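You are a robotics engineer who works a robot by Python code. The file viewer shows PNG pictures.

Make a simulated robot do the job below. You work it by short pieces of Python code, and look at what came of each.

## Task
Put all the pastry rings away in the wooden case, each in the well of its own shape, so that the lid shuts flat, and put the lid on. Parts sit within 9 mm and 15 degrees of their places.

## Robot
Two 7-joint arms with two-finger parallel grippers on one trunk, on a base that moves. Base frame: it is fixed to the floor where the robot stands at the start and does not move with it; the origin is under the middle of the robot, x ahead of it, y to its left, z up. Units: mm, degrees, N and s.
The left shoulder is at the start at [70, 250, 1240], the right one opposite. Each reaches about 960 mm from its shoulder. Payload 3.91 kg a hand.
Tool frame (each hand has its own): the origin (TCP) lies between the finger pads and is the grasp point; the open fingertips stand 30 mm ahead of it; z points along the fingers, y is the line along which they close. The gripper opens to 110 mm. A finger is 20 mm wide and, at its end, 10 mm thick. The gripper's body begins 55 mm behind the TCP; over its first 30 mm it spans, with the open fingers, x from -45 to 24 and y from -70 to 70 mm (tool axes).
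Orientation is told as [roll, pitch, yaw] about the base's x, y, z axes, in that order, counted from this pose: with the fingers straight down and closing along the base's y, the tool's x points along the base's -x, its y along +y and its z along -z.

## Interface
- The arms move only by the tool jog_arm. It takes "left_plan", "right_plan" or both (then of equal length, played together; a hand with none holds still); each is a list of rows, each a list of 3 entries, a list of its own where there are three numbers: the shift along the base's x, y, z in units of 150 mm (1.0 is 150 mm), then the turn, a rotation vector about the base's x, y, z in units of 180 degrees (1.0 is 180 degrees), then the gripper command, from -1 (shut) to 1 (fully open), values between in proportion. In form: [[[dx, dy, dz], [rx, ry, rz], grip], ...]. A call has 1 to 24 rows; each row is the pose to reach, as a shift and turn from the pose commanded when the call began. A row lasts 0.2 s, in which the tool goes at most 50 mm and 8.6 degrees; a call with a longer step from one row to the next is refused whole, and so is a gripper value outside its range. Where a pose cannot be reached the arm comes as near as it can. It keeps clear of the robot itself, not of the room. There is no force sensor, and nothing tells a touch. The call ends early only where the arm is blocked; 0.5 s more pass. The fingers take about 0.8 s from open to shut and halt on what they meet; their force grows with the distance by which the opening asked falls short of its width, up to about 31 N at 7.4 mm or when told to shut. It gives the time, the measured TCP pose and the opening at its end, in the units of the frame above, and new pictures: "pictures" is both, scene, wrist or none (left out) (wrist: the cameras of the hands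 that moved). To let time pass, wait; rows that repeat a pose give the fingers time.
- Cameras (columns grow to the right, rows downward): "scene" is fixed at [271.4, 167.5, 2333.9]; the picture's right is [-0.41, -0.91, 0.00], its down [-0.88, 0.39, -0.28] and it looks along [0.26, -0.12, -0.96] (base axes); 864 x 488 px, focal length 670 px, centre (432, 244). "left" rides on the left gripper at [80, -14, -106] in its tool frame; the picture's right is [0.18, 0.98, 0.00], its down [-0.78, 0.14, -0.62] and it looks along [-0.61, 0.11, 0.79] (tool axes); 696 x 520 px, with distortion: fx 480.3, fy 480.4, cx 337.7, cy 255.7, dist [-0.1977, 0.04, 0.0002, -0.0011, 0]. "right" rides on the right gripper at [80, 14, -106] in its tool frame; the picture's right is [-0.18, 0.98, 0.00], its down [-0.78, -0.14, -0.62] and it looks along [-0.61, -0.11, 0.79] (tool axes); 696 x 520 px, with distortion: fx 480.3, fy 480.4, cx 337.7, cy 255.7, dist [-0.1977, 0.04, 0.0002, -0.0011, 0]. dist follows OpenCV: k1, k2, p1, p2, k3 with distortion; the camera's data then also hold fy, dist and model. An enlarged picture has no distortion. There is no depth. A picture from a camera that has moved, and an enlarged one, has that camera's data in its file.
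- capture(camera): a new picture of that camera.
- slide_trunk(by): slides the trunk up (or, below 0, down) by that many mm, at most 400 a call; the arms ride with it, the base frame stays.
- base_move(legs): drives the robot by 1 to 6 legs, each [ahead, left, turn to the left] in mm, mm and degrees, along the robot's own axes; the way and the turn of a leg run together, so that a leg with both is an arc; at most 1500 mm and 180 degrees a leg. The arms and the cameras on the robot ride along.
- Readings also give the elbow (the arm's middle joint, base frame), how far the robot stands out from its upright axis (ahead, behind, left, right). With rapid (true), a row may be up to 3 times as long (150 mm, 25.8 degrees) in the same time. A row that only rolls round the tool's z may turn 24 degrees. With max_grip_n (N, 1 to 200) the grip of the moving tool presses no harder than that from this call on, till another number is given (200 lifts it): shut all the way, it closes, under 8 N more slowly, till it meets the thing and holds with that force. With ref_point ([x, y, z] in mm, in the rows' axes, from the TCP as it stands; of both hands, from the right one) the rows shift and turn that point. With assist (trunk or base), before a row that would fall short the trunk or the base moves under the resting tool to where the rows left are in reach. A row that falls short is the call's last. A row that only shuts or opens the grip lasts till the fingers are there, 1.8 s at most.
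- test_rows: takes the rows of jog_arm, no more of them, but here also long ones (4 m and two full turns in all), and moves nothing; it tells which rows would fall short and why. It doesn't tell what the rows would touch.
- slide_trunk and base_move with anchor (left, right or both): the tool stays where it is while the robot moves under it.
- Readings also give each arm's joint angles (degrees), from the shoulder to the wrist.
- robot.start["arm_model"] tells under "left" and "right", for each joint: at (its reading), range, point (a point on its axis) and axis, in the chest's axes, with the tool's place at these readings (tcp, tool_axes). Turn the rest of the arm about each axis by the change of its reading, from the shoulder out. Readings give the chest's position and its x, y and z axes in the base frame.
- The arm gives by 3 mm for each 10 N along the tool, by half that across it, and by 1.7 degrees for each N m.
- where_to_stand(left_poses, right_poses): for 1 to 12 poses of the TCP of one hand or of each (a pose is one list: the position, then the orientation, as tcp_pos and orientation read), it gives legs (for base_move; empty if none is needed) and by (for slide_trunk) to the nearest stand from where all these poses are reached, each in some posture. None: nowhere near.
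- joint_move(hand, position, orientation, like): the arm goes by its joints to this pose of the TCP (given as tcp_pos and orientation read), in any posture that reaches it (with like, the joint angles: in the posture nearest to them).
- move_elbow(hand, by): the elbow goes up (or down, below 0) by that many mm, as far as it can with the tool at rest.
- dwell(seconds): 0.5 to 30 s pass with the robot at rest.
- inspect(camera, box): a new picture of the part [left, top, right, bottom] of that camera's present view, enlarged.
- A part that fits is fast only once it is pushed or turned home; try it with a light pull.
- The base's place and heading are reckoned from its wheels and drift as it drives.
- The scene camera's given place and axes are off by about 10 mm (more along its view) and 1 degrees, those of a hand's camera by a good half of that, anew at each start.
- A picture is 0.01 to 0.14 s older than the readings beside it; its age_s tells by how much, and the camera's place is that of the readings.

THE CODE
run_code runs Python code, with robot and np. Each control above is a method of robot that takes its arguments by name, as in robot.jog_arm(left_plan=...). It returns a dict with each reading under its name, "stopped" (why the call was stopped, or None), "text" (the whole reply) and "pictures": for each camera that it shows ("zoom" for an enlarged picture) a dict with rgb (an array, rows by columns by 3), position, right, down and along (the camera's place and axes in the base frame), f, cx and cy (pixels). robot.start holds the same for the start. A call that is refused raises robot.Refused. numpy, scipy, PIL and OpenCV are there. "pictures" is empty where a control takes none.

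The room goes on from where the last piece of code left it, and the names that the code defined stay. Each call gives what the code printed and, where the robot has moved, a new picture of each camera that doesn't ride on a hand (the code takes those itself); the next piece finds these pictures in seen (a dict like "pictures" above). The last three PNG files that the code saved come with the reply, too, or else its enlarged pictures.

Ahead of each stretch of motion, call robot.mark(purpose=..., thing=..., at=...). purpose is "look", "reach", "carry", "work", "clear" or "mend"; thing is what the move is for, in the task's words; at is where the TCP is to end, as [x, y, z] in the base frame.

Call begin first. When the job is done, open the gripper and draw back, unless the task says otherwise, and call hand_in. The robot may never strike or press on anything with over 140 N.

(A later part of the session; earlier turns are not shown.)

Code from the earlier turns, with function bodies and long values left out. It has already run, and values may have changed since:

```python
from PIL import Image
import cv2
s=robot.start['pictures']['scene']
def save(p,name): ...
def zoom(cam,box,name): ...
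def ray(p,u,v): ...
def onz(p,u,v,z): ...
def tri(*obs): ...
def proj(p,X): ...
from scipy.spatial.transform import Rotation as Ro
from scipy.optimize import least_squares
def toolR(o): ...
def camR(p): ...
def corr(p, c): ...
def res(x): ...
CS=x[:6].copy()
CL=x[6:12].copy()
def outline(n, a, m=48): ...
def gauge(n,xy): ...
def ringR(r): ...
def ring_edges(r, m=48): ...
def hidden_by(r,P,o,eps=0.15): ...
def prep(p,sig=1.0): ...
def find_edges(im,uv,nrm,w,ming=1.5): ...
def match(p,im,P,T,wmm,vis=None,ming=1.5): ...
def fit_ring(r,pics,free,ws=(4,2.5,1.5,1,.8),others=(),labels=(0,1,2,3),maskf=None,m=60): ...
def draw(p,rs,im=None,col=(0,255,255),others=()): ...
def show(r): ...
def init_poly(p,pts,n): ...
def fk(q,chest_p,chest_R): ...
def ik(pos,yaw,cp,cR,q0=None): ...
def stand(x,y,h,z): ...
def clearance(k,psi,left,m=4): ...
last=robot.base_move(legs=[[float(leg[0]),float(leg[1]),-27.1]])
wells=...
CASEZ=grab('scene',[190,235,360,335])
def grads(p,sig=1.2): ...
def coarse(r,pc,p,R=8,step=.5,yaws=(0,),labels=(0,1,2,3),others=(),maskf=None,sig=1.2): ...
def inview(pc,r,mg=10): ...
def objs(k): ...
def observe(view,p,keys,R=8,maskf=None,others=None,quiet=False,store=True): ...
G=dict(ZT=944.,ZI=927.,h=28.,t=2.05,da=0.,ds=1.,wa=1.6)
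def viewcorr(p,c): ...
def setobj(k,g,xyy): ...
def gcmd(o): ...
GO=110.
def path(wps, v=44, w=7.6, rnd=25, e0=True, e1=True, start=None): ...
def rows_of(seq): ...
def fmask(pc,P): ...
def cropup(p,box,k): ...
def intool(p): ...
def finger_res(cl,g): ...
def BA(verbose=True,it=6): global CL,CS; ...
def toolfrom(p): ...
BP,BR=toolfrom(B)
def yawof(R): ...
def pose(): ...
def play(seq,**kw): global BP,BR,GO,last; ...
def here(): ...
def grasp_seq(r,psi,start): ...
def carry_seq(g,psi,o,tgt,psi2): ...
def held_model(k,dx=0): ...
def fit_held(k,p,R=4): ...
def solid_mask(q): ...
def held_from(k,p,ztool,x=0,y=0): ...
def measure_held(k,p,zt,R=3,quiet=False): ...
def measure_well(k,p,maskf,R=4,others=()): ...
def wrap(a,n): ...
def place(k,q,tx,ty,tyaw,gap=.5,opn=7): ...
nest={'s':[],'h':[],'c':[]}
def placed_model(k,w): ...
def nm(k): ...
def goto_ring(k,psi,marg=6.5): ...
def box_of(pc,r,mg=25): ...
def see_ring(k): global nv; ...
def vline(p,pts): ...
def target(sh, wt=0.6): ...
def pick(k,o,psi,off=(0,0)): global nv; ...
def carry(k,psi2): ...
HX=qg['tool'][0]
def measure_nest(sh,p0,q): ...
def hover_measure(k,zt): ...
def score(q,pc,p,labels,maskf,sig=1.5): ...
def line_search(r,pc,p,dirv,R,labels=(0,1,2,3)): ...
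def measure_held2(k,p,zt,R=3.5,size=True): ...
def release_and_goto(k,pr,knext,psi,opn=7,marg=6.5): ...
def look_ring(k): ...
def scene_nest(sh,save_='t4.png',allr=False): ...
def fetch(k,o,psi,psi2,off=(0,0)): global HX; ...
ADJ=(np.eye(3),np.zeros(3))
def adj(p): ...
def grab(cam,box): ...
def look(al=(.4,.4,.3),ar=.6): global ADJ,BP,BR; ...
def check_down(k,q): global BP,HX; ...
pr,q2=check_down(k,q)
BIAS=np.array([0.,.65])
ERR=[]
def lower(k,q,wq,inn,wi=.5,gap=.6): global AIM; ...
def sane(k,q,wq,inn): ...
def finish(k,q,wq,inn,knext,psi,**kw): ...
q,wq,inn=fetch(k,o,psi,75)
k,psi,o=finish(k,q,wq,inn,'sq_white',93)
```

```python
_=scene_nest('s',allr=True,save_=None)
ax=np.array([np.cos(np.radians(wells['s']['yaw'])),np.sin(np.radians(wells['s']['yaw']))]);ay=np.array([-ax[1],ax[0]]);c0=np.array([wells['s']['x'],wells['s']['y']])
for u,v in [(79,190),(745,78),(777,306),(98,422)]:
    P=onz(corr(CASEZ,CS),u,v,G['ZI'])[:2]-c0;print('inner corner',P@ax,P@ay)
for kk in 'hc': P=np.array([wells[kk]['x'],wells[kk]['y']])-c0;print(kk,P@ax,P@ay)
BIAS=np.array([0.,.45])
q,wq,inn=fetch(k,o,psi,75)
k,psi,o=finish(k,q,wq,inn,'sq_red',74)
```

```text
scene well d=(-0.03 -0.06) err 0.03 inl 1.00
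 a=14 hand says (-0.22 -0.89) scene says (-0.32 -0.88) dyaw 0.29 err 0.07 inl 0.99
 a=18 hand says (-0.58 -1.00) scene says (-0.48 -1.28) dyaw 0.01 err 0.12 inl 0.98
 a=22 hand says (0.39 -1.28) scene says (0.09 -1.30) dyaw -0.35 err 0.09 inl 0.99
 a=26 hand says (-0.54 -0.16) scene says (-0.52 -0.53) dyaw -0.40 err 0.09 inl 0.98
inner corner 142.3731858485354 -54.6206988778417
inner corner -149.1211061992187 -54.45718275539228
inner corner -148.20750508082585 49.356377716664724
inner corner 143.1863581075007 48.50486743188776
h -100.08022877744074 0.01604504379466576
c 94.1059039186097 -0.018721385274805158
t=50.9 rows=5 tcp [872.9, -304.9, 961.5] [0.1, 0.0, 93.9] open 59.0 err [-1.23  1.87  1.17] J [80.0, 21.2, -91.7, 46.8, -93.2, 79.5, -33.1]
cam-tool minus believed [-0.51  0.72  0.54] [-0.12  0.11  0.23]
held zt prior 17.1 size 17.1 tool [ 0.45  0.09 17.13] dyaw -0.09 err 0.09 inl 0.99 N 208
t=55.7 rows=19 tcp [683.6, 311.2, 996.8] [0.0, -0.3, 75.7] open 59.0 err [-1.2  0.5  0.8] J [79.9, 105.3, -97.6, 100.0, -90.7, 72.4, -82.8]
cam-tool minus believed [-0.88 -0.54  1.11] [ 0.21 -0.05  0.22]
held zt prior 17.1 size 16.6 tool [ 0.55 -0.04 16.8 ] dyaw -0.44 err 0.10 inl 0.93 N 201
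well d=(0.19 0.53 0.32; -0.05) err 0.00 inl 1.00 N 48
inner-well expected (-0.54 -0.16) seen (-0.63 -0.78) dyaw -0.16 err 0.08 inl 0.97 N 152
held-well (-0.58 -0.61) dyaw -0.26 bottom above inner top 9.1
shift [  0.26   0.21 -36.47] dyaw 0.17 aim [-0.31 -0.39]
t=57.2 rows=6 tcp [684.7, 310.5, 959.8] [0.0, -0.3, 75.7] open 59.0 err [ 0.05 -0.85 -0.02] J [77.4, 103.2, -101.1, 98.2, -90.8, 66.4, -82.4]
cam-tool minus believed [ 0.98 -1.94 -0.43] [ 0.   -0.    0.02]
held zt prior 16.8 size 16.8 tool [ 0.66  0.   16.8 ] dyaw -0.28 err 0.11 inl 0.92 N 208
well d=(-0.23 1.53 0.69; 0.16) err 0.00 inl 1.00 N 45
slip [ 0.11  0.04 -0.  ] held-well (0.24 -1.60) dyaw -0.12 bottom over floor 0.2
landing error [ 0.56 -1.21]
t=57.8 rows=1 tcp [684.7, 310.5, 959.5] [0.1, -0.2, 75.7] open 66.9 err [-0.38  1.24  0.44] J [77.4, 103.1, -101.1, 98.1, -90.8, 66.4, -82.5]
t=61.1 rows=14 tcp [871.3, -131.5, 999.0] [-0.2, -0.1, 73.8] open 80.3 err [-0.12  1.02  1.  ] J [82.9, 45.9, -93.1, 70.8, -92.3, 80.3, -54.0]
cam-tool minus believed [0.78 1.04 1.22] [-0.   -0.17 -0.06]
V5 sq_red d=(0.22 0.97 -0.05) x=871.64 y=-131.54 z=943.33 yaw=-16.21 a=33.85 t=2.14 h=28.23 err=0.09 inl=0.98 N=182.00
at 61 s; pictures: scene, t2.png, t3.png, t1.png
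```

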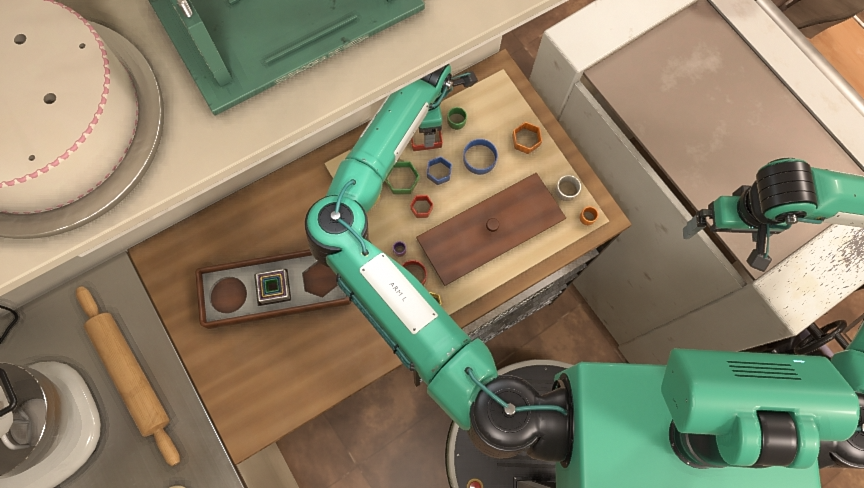

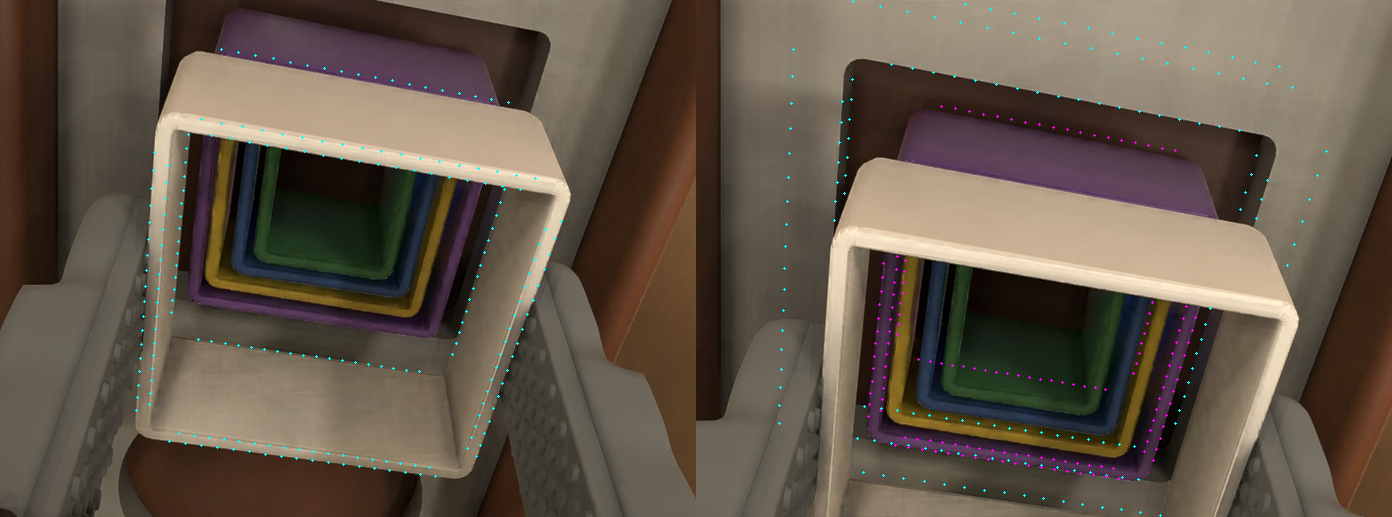

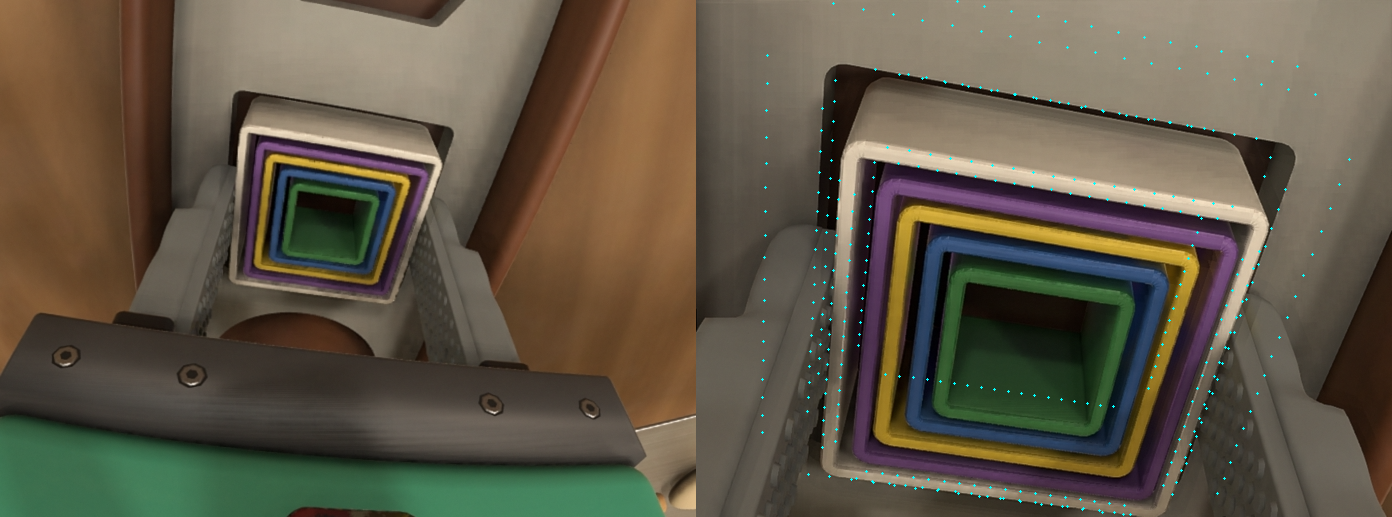

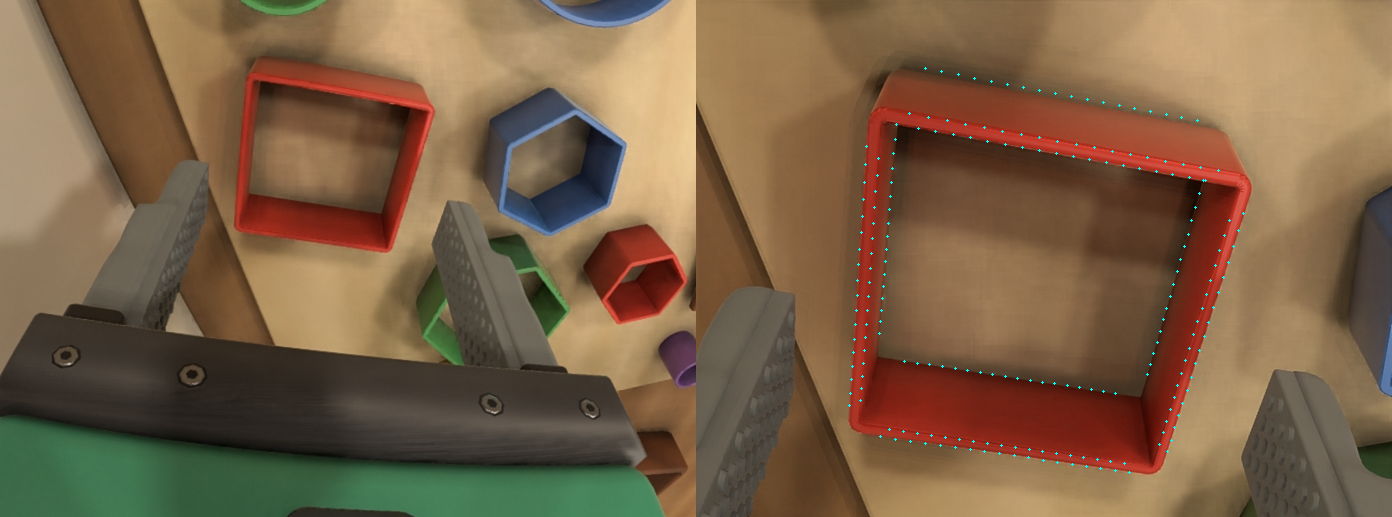

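```python
so_=scene_nest('s',save_=None)
def lower_part(k,q,wq,inn,above=3.5):
    t=np.array([wq['x'],wq['y']]);ty=wq['yaw'];t=t+.6*(np.array([inn['x'],inn['y']])-t);ty+=.5*wrap(inn['yaw']-ty,q['n'])
    dz=wq['z']+above-(q['z']-q['h']);dyaw=wrap(ty-q['yaw'],q['n'])
    Rz=Ro.from_euler('z',dyaw,degrees=True).as_matrix();off=Rz@(np.array([q['x'],q['y'],q['z']])-BP)
    end=np.array([t[0],t[1],q['z']+dz])-off;Rt=Rz@BR
    print('shift',end-BP,'dyaw %.2f'%dyaw,'aim',t-[wq['x'],wq['y']])
    play([(np.array([*(end[:2]+BIAS*.8),BP[2]+dz*f_]),Rt,GO) for f_ in (.12,.38,.75,1.)])
BIAS=np.array([0.,.7])
q,wq,inn=fetch(k,o,psi,75)
print(sane(k,q,wq,inn))
```

```text
scene well d=(-0.04 -0.06) err 0.04 inl 1.00
 a=26 hand says (-0.54 -0.16) scene says (-0.57 -0.76) dyaw -0.37 err 0.09 inl 0.97
 a=30 hand says (0.24 -1.60) scene says (0.18 -1.39) dyaw -0.13 err 0.08 inl 1.00
t=63.5 rows=5 tcp [870.1, -129.7, 960.3] [-0.1, -0.1, 73.8] open 67.1 err [-1.54  1.84 -0.03] J [79.7, 45.1, -93.5, 68.9, -93.3, 77.0, -54.7]
cam-tool minus believed [0.05 1.79 0.91] [-0.05 -0.06  0.07]
held zt prior 17.1 size 17.1 tool [-0.61  0.5  17.07] dyaw -0.17 err 0.16 inl 0.93 N 206
t=67.0 rows=15 tcp [684.2, 311.6, 996.2] [0.1, -0.1, 75.1] open 67.1 err [-0.33  1.93  0.2 ] J [78.3, 105.3, -96.3, 99.8, -90.2, 72.2, -83.5]
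cam-tool minus believed [-1.47  1.84  0.54] [ 0.1   0.08 -0.13]
held zt prior 17.1 size 16.2 tool [-0.34  0.43 16.53] dyaw -0.25 err 0.07 inl 0.92 N 187
well d=(0.31 -0.52 0.37; 0.23) err 0.01 inl 1.00 N 56
inner-well expected (0.24 -1.60) seen (0.13 -1.60) dyaw -0.08 err 0.07 inl 0.91 N 184
held-well (-1.16 1.14) dyaw -0.56 bottom above inner top 9.2
True
at 67 s; pictures: scene, t2.png
```

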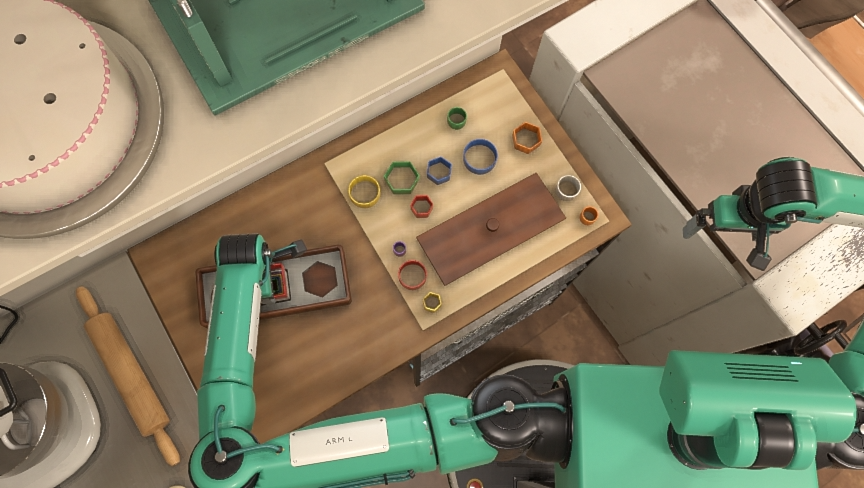

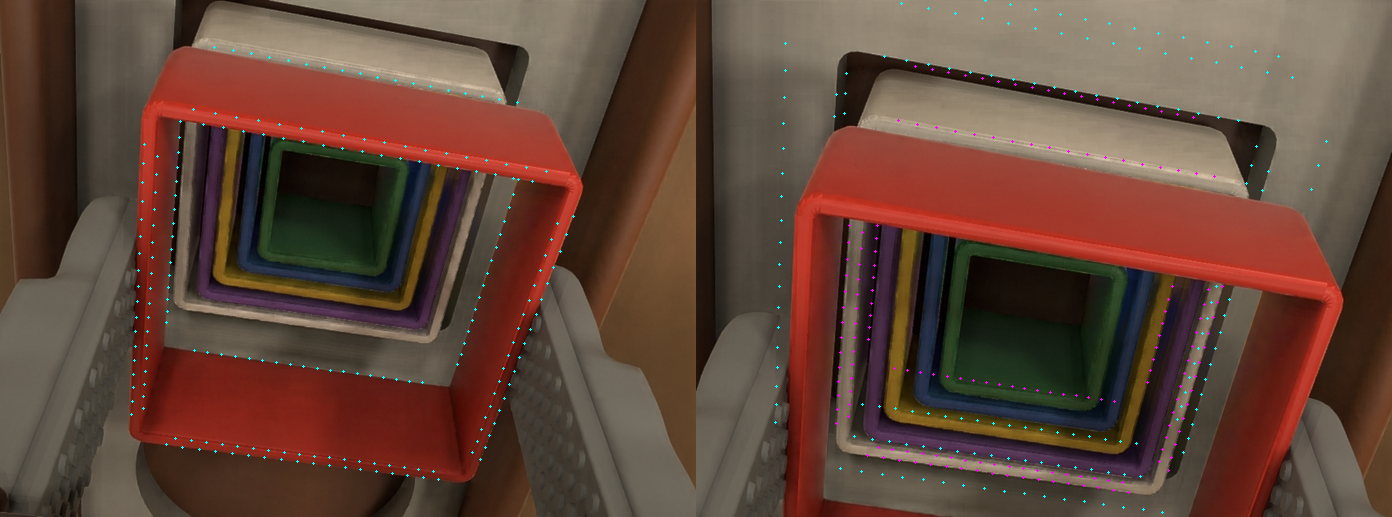

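```python
lower_part(k,q,wq,inn)
def mid_measure(k,q):
    global HX
    sh=k[0];p0=look();pc=corr(p0,CL);zt=q['tool'][2];HX=q['tool'][0]
    ph=grab('left',box_of(pc,held_from(k,p0,zt,x=HX),20));q2=measure_held2(k,ph,zt,R=0,size=False)
    wq,_,pw=measure_nest(sh,p0,q2)
    print('slip',q2['tool']-q['tool'],'held-well (%.2f %.2f) dyaw %.2f bottom over insert %.1f'%(q2['x']-wq['x'],q2['y']-wq['y'],wrap(q2['yaw']-wq['yaw'],q['n']),q2['z']-28.05-wq['z']))
    Image.fromarray(np.hstack([np.asarray(p0['rgb'],np.uint8)[:517],draw(corr(pw,CL),[wq],others=[q2])])).save('t3.png');return q2,wq
qm,wm=mid_measure(k,q)
```

```text
shift [  1.24  -2.1  -21.61] dyaw 0.52 aim [ 0.08 -0.96]
t=68.1 rows=4 tcp [684.6, 309.2, 974.6] [0.3, -0.1, 75.6] open 67.1 err [-0.81  0.32  0.1 ] J [79.8, 103.9, -100.6, 98.7, -90.8, 69.5, -82.6]
cam-tool minus believed [ 1.29 -0.95 -0.77] [-0.02  0.2  -0.18]
held zt prior 16.5 size 16.5 tool [-0.28  0.16 16.53] dyaw -0.06 err 0.12 inl 0.98 N 203
well d=(-4.02 1.63 0.00; 0.19) err 0.00 inl 1.00 N 34
inner-well expected (0.24 -1.60) seen (1.19 -1.77) dyaw -0.38 err 0.08 inl 0.96 N 122
slip [ 0.07 -0.26 -0.  ] held-well (4.71 -2.81) dyaw 0.08 bottom over insert 3.8
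at 68 s; pictures: scene, t3.png
```

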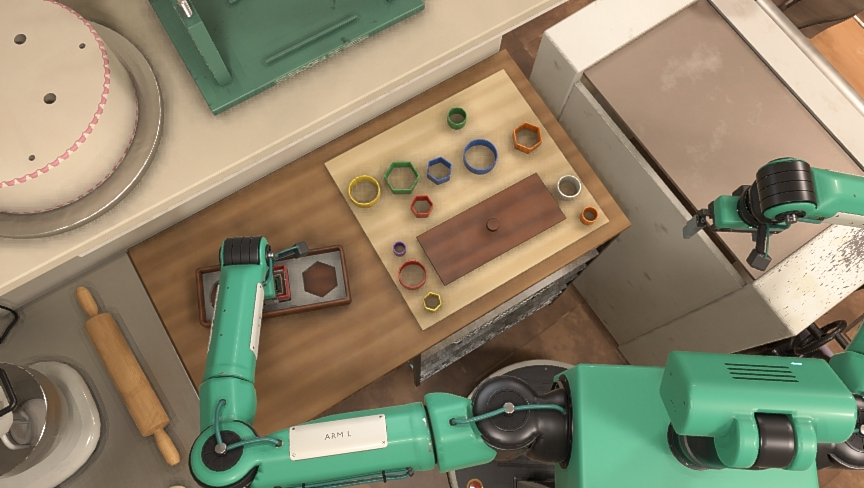

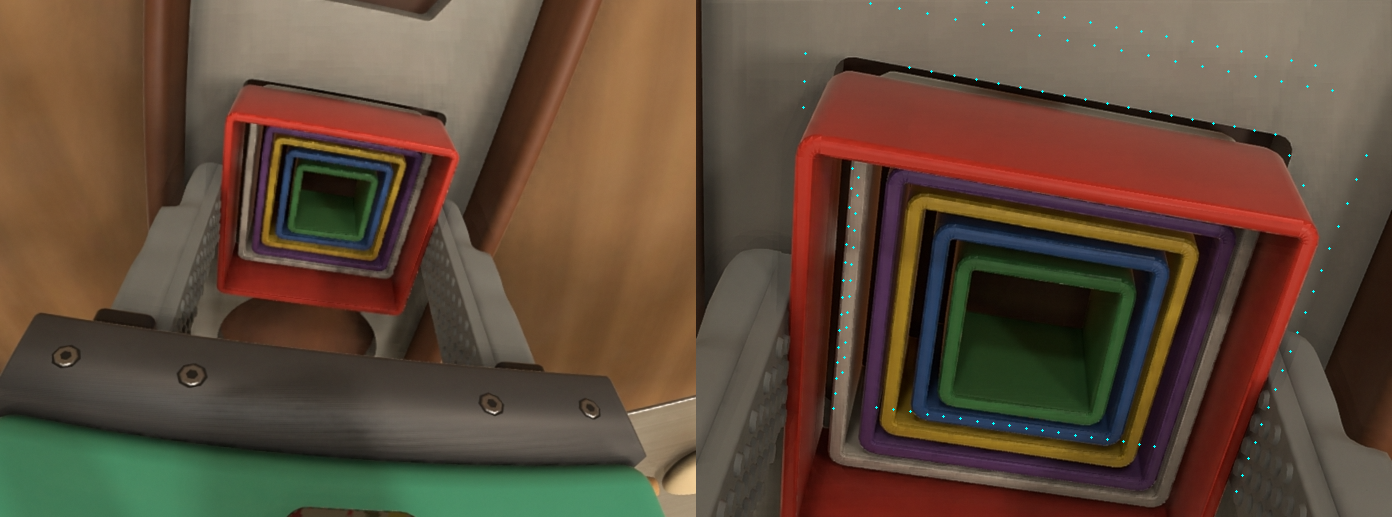

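```python
def rigid(r,x,c):
    a=np.radians(x[3]);d=np.array([r['x'],r['y']])-c
    return dict(r,x=c[0]+x[0]+np.cos(a)*d[0]-np.sin(a)*d[1],y=c[1]+x[1]+np.sin(a)*d[0]+np.cos(a)*d[1],z=r['z']+x[2],yaw=r['yaw']+x[3])
def fit_case(sh,q,x0=(0,0,0,0),pic=None):
    pics=pic or [grab('left',[160,0,540,200]),grab('left',[160,150,540,385])]
    c=np.array([wells[sh]['x'],wells[sh]['y']]);x=np.array(x0,float)
    for w in (3,2,1.3,.9,.7,.6):
        M=[]
        occ=[rigid(nest[j][-1],x,c) for j in nest if nest[j]]
        for p in pics:
            pc=corr(p,CL)
            for j in wells:
                r=rigid(wells[j],x,c);P,T,Lb=ring_edges(r,144);vis=(Lb==1)&fmask(pc,P)
                for o_ in occ+([q] if q else []):
                    # treat nests and the held ring as solid
                    vis&=~hidden_by(dict(o_,t=o_['a']+2),P,pc['position'],-(.8+w/2))
                uv,nr,ok,sc=match(pc,prep(p),P,T,w,vis,ming=3)
                if ok.sum(): M.append((pc,j,uv[ok],nr[ok],sc[ok],ok))
        def rs(y): return np.concatenate([((proj(pc,ring_edges(rigid(wells[j],y,c),144)[0][ok])-uv)*nr).sum(1)/sc for pc,j,uv,nr,sc,ok in M]+[y*np.array([.05,.05,.15,.3])])
        so=least_squares(rs,x,loss='cauchy',f_scale=max(w/4,.15));x=so.x
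    sd=np.sqrt(np.diag(np.linalg.inv(so.jac.T@so.jac)))*.15
    wq=rigid(wells[sh],x,c);wq.update(err=float(np.median(np.abs(so.fun))),inl=float((np.abs(so.fun)<.4).mean()),N=len(so.fun),sd=sd)
    print('case d=',x,'sd',sd,'err %.2f inl %.2f'%(wq['err'],wq['inl']),[(j,int(ok.sum())) for pc,j,uv,nr,sc,ok in M])
    ims=[]
    for p in pics:
        im=np.array(p['rgb'],np.uint8)
        for pc,j,uv,nr,sc,ok in M:
            if pc['cy']==p['cy'] and pc['cx']==p['cx']:
                for u,v in proj(pc,ring_edges(rigid(wells[j],x,c),144)[0][ok]): cv2.circle(im,(int(u),int(v)),1,(0,255,255),-1)
        ims.append(im)
    return wq,np.hstack(ims),pics
wm,im,pics=fit_case('s',qm);Image.fromarray(im).save('t3.png')
print('held-well (%.2f %.2f) dyaw %.2f bottom over insert %.1f'%(qm['x']-wm['x'],qm['y']-wm['y'],wrap(qm['yaw']-wm['yaw'],4),qm['z']-28.05-wm['z']))
pc=corr(pics[1],CL)
for r in nest['s'][:2]:
    r0=dict(r,x=r['x']+wm['x']-wells['s']['x'],y=r['y']+wm['y']-wells['s']['y'],z=wm['z']+16.05);r1=fit_ring(r0,[(pc,prep(pics[1]))],['x','y','yaw'],ws=(.8,.6),labels=(0,1));print(r1['x']-r0['x'],r1['y']-r0['y'],r1['inl'])
```

```text
case d= [-0.46  0.79 -0.06  0.11] sd [0.03 0.04 0.12 0.02] err 0.04 inl 1.00 [('h', 45), ('s', 36), ('c', 22)]
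held-well (1.15 -1.96) dyaw 0.15 bottom over insert 3.8
-0.21872039036122715 -0.003241782657596559 0.991869918699187
-0.029990277470915316 -0.2706075409892037 0.991869918699187
at 68 s; pictures: t3.png
```

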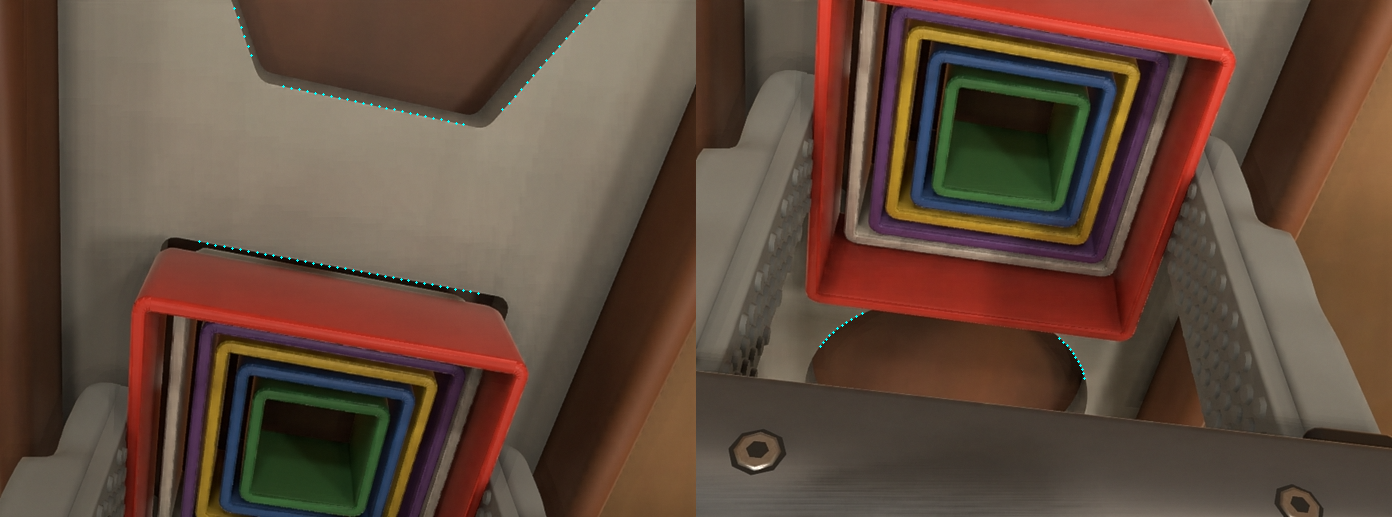

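```python
CMD=np.zeros(3);TRACK=[]
_play=play
def play(seq,**kw):
    global CMD
    b=BP.copy()
    try: _play(seq,**kw)
    finally: CMD=CMD+BP-b
def track(tag,wq,sh):
    t=BP-np.array([wq[a]-wells[sh][a] for a in 'xyz']);TRACK.append((tag,t-CMD,t));print('track',tag,t-CMD)
def lower_rest(k,q,wq,gain=.85,gap=.6):
    d=(np.array([wq['x'],wq['y']])-[q['x'],q['y']])*gain;dz=wq['z']-12+gap-(q['z']-q['h']);dyaw=wrap(wq['yaw']-q['yaw'],q['n'])
    Rt=Ro.from_euler('z',dyaw,degrees=True).as_matrix()@BR;print('shift',d,dz,dyaw)
    play([(BP+[d[0],d[1],dz*f_],Rt,GO) for f_ in (.06,.22,.5,.85,1.)])
def check_down(k,q):
    global HX,BP
    sh=k[0];p0=look();pc=corr(p0,CL);zt=q['tool'][2];HX=q['tool'][0]
    ph=grab('left',box_of(pc,held_from(k,p0,zt,x=HX),20));q2=measure_held2(k,ph,zt,R=0,size=False)
    wq,im,pics=fit_case(sh,q2);track(k+' down',wq,sh)
    print('slip',q2['tool']-q['tool'],'held-well (%.2f %.2f) dyaw %.2f bottom over floor %.1f'%(q2['x']-wq['x'],q2['y']-wq['y'],wrap(q2['yaw']-wq['yaw'],q['n']),q2['z']-28.05-wq['z']+12))
    Image.fromarray(np.hstack([np.asarray(p0['rgb'],np.uint8)[:517],draw(corr(ph,CL),[q2,wq],others=[q2])])).save('t3.png')
    w=wells[sh];pr={a:b for a,b in q2.items() if a[0]!='_'};pr.update(x=w['x']+q2['x']-wq['x'],y=w['y']+q2['y']-wq['y'],z=w['z']+16.05)
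    d=np.array([wq[a]-w[a] for a in 'xyz'])
    pr['ok']=bool(q2['inl']>.85 and np.abs(q2['tool']-q['tool']).max()<.6 and np.hypot(pr['x']-w['x'],pr['y']-w['y'])<2.3 and abs(q2['z']-28.05-wq['z']+12)<2.5 and np.abs(d).max()<4)
    if pr['ok']: BP=BP-d
    return pr,q2
track('sq_red mid',wm,'s')
lower_rest(k,qm,wm);pr,q2=check_down(k,qm);print(pr['ok'])
```

```text
track sq_red mid [685.97 307.97 974.46]
shift [-0.98  1.67] -15.233348114405317 -0.1498618097974571
t=69.4 rows=5 tcp [683.4, 310.4, 959.3] [0.2, -0.1, 75.7] open 67.1 err [-1.13 -0.03  0.13] J [78.6, 103.2, -102.0, 98.0, -90.8, 66.8, -82.6]
cam-tool minus believed [ 0.32 -0.5  -0.67] [0.03 0.04 0.17]
held zt prior 16.5 size 16.5 tool [-0.25  0.27 16.53] dyaw 0.01 err 0.11 inl 0.94 N 206
case d= [-0.28  0.58  0.15  0.02] sd [0.05 0.03 0.06 0.03] err 0.04 inl 1.00 [('h', 43), ('s', 36), ('c', 34)]
track sq_red down [685.63 308.08 974.17]
slip [ 0.03  0.11 -0.  ] held-well (-0.29 -0.19) dyaw 0.27 bottom over floor 0.3
True
at 69 s; pictures: scene, t3.png
```

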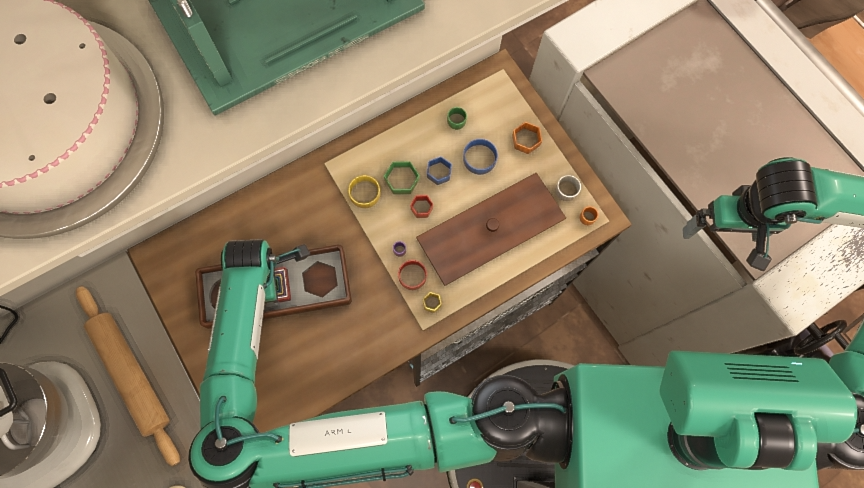

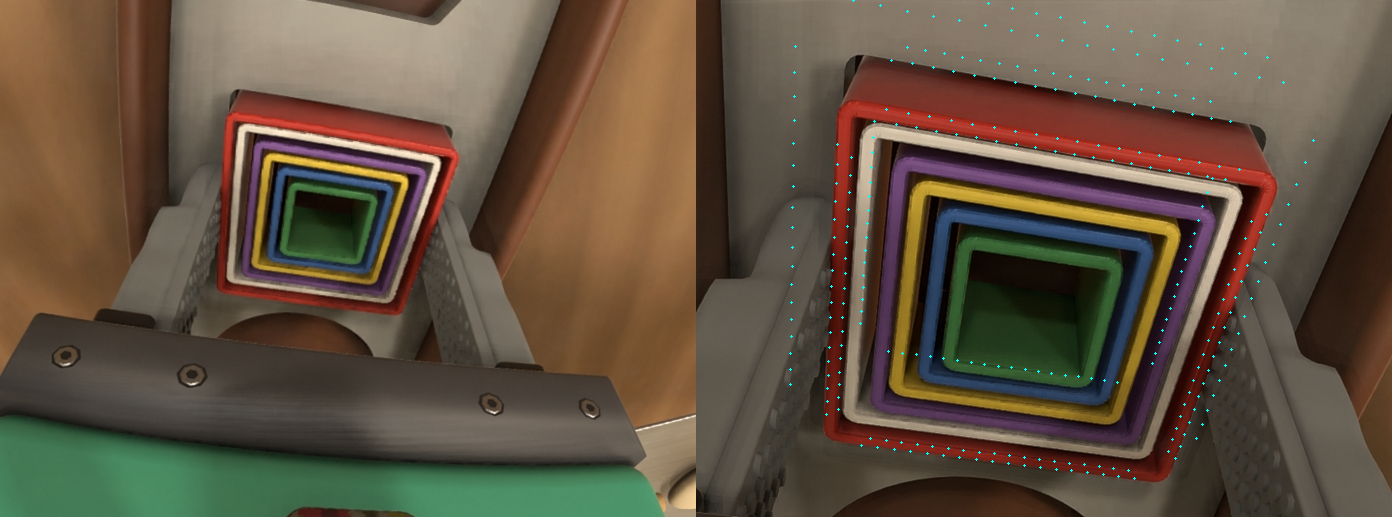

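```python
psi=release_and_goto(k,pr,'h_yellow',49,opn=6);k='h_yellow';o=look_ring(k)
```

```text
t=70.0 rows=1 tcp [683.4, 310.3, 959.0] [0.3, -0.1, 75.7] open 74.3 err [-1.25  0.55  0.06] J [78.6, 103.2, -102.1, 97.9, -90.7, 66.9, -82.7]
t=72.9 rows=11 tcp [512.7, 17.7, 999.3] [-0.3, -0.1, 48.3] open 48.8 err [-0.01 -0.93  1.3 ] J [72.0, 88.4, -93.7, 143.2, -108.4, 77.6, -47.8]
cam-tool minus believed [ 0.05 -0.38  2.2 ] [-0.04 -0.2  -0.2 ]
V6 h_yellow d=(0.27 0.46 0.06) x=512.98 y=19.09 z=943.33 yaw=18.54 a=17.89 t=2.14 h=28.23 err=0.08 inl=0.99 N=172.00
at 73 s; pictures: scene, t1.png
```

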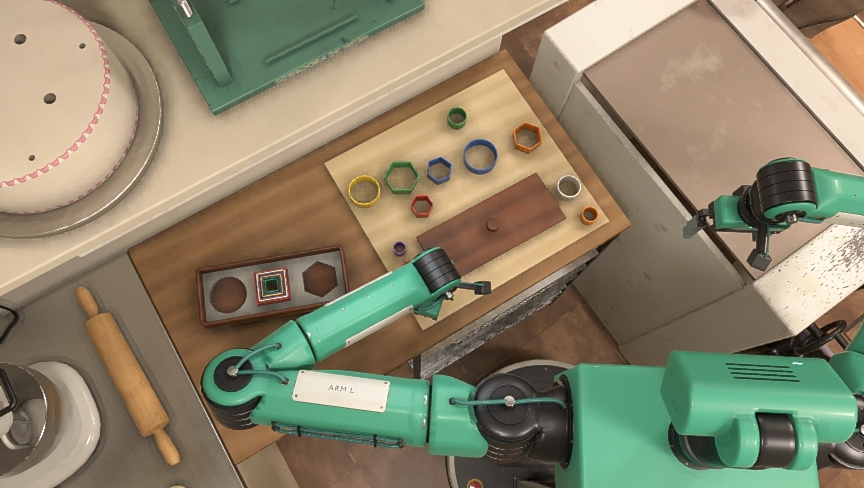

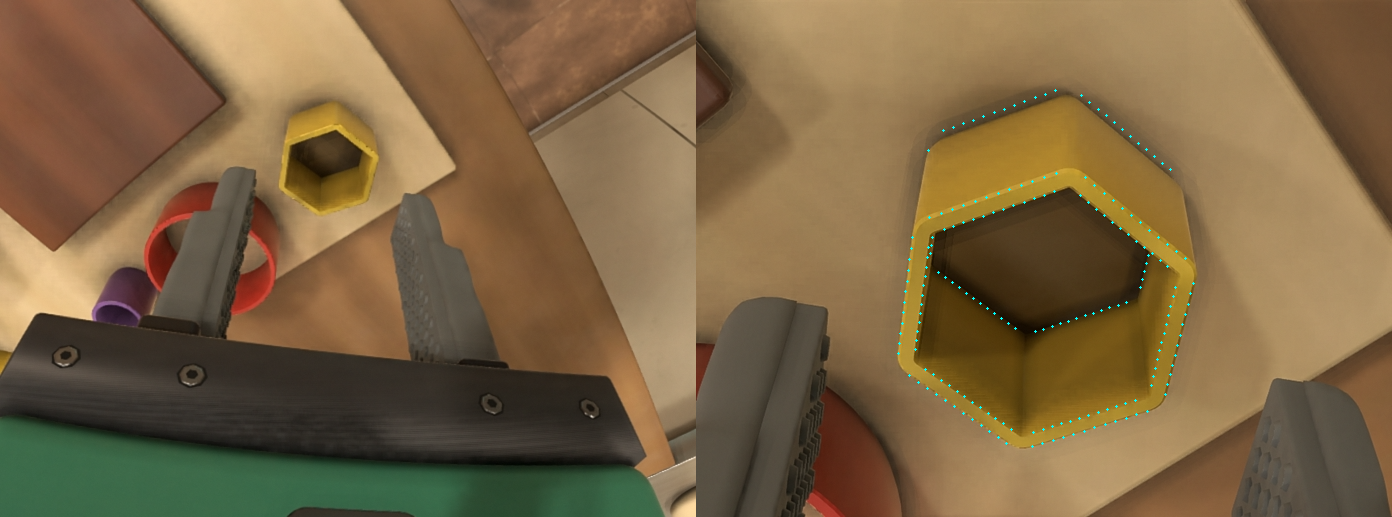

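```python
WL={'L':54.6,'R':-54.6,'H':-148.7,'C':142.8}
def wall_pts(j,x,c):
    if j in 'LR': t=np.linspace(-135,130,90);P=c0+t[:,None]*ax+WL[j]*ay;T=np.tile(ax,(90,1));nin=-np.sign(WL[j])*ay
    else: t=np.linspace(-45,45,32);P=c0+t[:,None]*ay+WL[j]*ax;T=np.tile(ay,(32,1));nin=-np.sign(WL[j])*ax
    a=np.radians(x[3]);Rz=np.array([[np.cos(a),-np.sin(a)],[np.sin(a),np.cos(a)]]);P=(P-c)@Rz.T+c+x[:2]
    return np.c_[P,np.full(len(P),G['ZI']+x[2])],np.c_[T@Rz.T,np.zeros(len(P))],nin
def case_pts(j,x,c):
    if j in wells: P,T,Lb=ring_edges(rigid(wells[j],x,c),144);return P[Lb==1],T[Lb==1],None
    return wall_pts(j,x,c)
def behind_walls(P,o,j):
    # the sight line must pass inside the rim
    Q=P+(o-P)*((G['ZI']+24-P[:,2])/(o[2]-P[:,2]))[:,None];u=(Q[:,:2]-c0)@ax;v=(Q[:,:2]-c0)@ay
    return (u>WL['H']+2)&(u<WL['C']-2)&(v>WL['R']+2)&(v<WL['L']-2)
for j in 'LR':
    p=pics[0];pc=corr(p,CL);x=np.array([-0.46,0.79,-0.06,0.11]);P,T,nin=wall_pts(j,x,c0);uv,nr,ok,sc=match(pc,prep(p),P,T,2,None,3)
    Wp=np.array([onz(pc,u,v,G['ZI']+x[2]) for u,v in uv[ok]]);d=(Wp[:,:2]-P[ok,:2])@ay;print(j,np.round(d,2))
    WL[j]+=float(np.median(d[:14]))
print(WL)
USEW='LR'
def fit_case(sh,q,x0=(0,0,0,0),pic=None):
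    pics=pic or [grab('left',[130,0,560,210]),grab('left',[130,150,560,385])]
    c=np.array([wells[sh]['x'],wells[sh]['y']]);x=np.array(x0,float)
    for w in (3,2,1.3,.9,.7,.6):
        M=[];occ=[rigid(nest[j][-1],x,c) for j in nest if nest[j]]
        for ip,p in enumerate(pics):
            pc=corr(p,CL)
            for j in list(wells)+list(USEW):
                P,T,nin=case_pts(j,x,c);vis=fmask(pc,P)&behind_walls(P,pc['position'],j)
                for o_ in occ+([q] if q else []): vis&=~hidden_by(dict(o_,t=o_['a']+2),P,pc['position'],-(.8+w/2))
                uv,nr,ok,sc=match(pc,prep(p),P,T,w,vis,ming=2.5)
                if ok.sum(): M.append((pc,j,uv[ok],nr[ok],sc[ok],ok,ip))
        def rs(y): return np.concatenate([((proj(pc,case_pts(j,y,c)[0][ok])-uv)*nr).sum(1)/sc for pc,j,uv,nr,sc,ok,ip in M]+[y*np.array([.05,.05,.15,.3])])
        so=least_squares(rs,x,loss='cauchy',f_scale=max(w/4,.15));x=so.x
    sd=np.sqrt(np.diag(np.linalg.inv(so.jac.T@so.jac)))*.15
    wq=rigid(wells[sh],x,c);wq.update(err=float(np.median(np.abs(so.fun))),inl=float((np.abs(so.fun)<.4).mean()),N=len(so.fun),sd=sd,dx=x)
    print('case d=',x,'sd',sd,'err %.2f inl %.2f'%(wq['err'],wq['inl']),[(m[1],int(m[5].sum())) for m in M])
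    ims=[np.array(p['rgb'],np.uint8) for p in pics]
    for pc,j,uv,nr,sc,ok,ip in M:
        for u,v in proj(pc,case_pts(j,x,c)[0][ok]): cv2.circle(ims[ip],(int(u),int(v)),1,(0,255,255),-1)
    return wq,np.hstack(ims),pics
def hover_measure(k,zt):
    sh=k[0];p0=look();pc=corr(p0,CL);w=wells[sh];fr=['x','y']+(['yaw'] if w['n'] else [])
    ph=grab('left',box_of(pc,held_from(k,p0,zt,x=HX),20));q=measure_held2(k,ph,zt)
    wq,imc,pics=fit_case(sh,q);track(k+' hover',wq,sh);inn=None;im=draw(corr(ph,CL),[q])
    if nest[sh]:
        i0=rigid(nest[sh][-1],wq['dx'],np.array([w['x'],w['y']]));pw=grab('left',box_of(pc,i0,14));pcw=corr(pw,CL)
        mk=lambda pc,P:solid_mask(q)(pc,P)&~hidden_by(wq,P,pc['position'])
        inn=fit_ring(i0,[(pcw,prep(pw))],fr,ws=(.9,.8,.7,.6),maskf=mk,m=120,labels=(0,1))
        print('inner-well expected (%.2f %.2f) seen (%.2f %.2f) dyaw %.2f err %.2f inl %.2f N %d'%(i0['x']-wq['x'],i0['y']-wq['y'],inn['x']-wq['x'],inn['y']-wq['y'],wrap(inn['yaw']-wq['yaw'],w['n']),inn['err'],inn['inl'],inn['N']))
        im=draw(corr(ph,CL),[inn],im,col=(255,0,255),others=[q])
    print('held-well (%.2f %.2f) dyaw %.2f bottom above inner top %.1f'%(q['x']-wq['x'],q['y']-wq['y'],wrap(q['yaw']-wq['yaw'],q['n']),q['z']-28-(wq['z']+16)))
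    Image.fromarray(np.hstack([im,imc[:,:696]])).save('t2.png')
    return q,wq,inn
q,wq,inn=fetch(k,o,psi,45);print(sane(k,q,wq,inn))
```

```text
L [-0.   -0.   -0.01 -0.02 -0.01 -0.01 -0.01 -0.02 -0.01 -0.01 -0.01 -0.01 -0.01 -0.01 -0.02  0.   -0.01 -0.   -0.   -0.01  0.01 -0.   -0.    0.
  0.   -0.01 -0.01  0.1  -0.01]
R [-0.1  -0.11 -0.14 -0.14 -0.1  -0.1  -0.12 -0.14 -0.1  -0.1  -0.1  -0.11 -0.13 -0.07 -0.11 -0.11 -0.1  -0.1  -0.11 -0.14 -0.07 -0.07 -0.09 -0.08
 -0.08 -0.13  1.35  0.23 -0.65 -1.47  1.19  0.97]
{'L': 54.59040642207842, 'R': -54.70734623698471, 'H': -148.7, 'C': 142.8}
t=74.6 rows=5 tcp [511.2, 19.1, 961.9] [-0.3, -0.1, 48.3] open 35.1 err [-1.78  0.01  1.57] J [67.3, 86.3, -97.5, 140.4, -115.4, 72.4, -46.4]
cam-tool minus believed [-1.11  0.77  1.15] [-0.04 -0.04 -0.26]
held zt prior 17.2 size 17.2 tool [-1.22  0.36 17.2 ] dyaw 0.01 err 0.14 inl 0.96 N 203
t=77.0 rows=10 tcp [658.7, 214.4, 994.8] [-0.2, -0.1, 45.4] open 35.1 err [ 0.25  1.82 -1.2 ] J [74.4, 102.1, -93.9, 112.5, -94.6, 70.7, -96.6]
cam-tool minus believed [0.73 1.9  1.09] [-0.09 -0.12  0.07]
held zt prior 17.2 size 16.2 tool [-0.86  0.23 16.71] dyaw 0.94 err 0.12 inl 0.96 N 201
case d= [-0.42  0.23  0.65  0.  ] sd [0.02 0.03 0.06 0.02] err 0.04 inl 1.00 [('h', 89), ('s', 4), ('L', 42), ('R', 12), ('h', 47), ('s', 17), ('L', 46), ('R', 23)]
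track h_yellow hover [685.68 308.49 974.44]
held-well (0.22 0.41) dyaw 0.98 bottom above inner top 8.6
True
at 77 s; pictures: scene, t2.png
```

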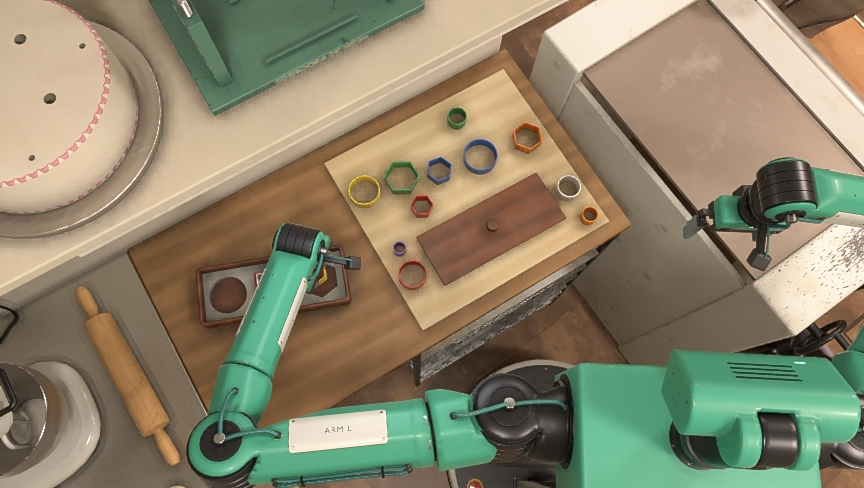

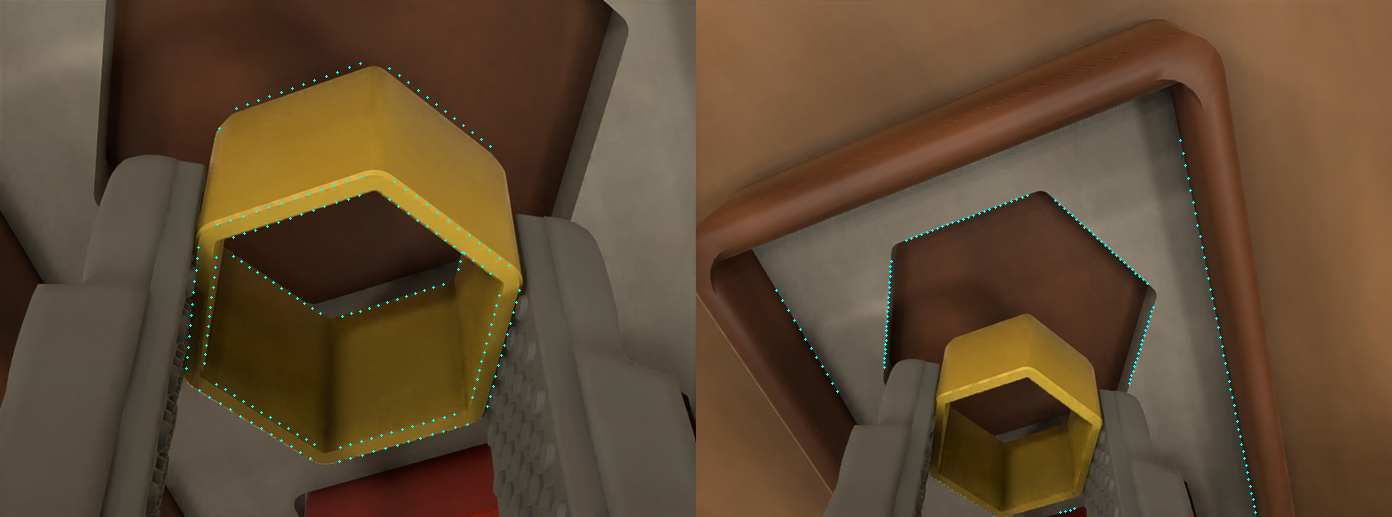

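```python
_mh=measure_held2
def measure_held2(k,p,zt,R=3.5,size=True):
    q=_mh(k,p,zt,R,size)
    if q['n']: q['yaw']-=.7*q['dyaw']
    return q
q['yaw']-=.7*q['dyaw']
BIAS=np.array([.1,.35])
k,psi,o=finish(k,q,wq,inn,'h_red',68,marg=5.5)
```

```text
shift [ -0.23  -0.4  -35.92] dyaw -0.32 aim [0. 0.]
t=79.3 rows=6 tcp [658.9, 212.2, 958.0] [-0.2, -0.1, 45.4] open 35.1 err [ 0.38 -1.07 -2.06] J [71.4, 100.0, -96.7, 110.9, -96.4, 65.2, -95.5]
cam-tool minus believed [-0.62 -1.83 -1.17] [-0.03 -0.04  0.39]
held zt prior 16.7 size 16.7 tool [-0.95  0.12 16.71] dyaw 0.97 err 0.11 inl 0.88 N 203
case d= [ 0.21  0.73  0.81 -0.11] sd [0.02 0.03 0.05 0.03] err 0.03 inl 1.00 [('h', 76), ('L', 30), ('R', 9), ('h', 94), ('s', 8), ('L', 41), ('R', 9)]
track h_yellow down [684.99 307.41 973.79]
slip [-0.1  -0.11  0.  ] held-well (-0.44 -0.74) dyaw 0.36 bottom over floor -0.0
landing error [-0.44 -0.74]
t=79.9 rows=1 tcp [659.0, 212.1, 957.7] [-0.2, 0.0, 45.4] open 43.0 err [ 0.74  0.13 -1.07] J [71.4, 100.0, -96.8, 110.8, -96.3, 65.2, -95.6]
t=82.3 rows=10 tcp [715.8, -50.8, 998.5] [0.3, 0.0, 67.7] open 54.5 err [0.19 0.59 0.5 ] J [76.9, 67.7, -88.9, 107.8, -98.1, 81.1, -44.6]
cam-tool minus believed [0.44 0.08 0.66] [-0.02  0.38 -0.33]
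V7 h_red d=(0.04 0.87 0.24) x=715.65 y=-50.52 z=943.33 yaw=-21.78 a=22.01 t=2.14 h=28.23 err=0.10 inl=0.95 N=175.00
at 82 s; pictures: scene, t3.png, t1.png
```

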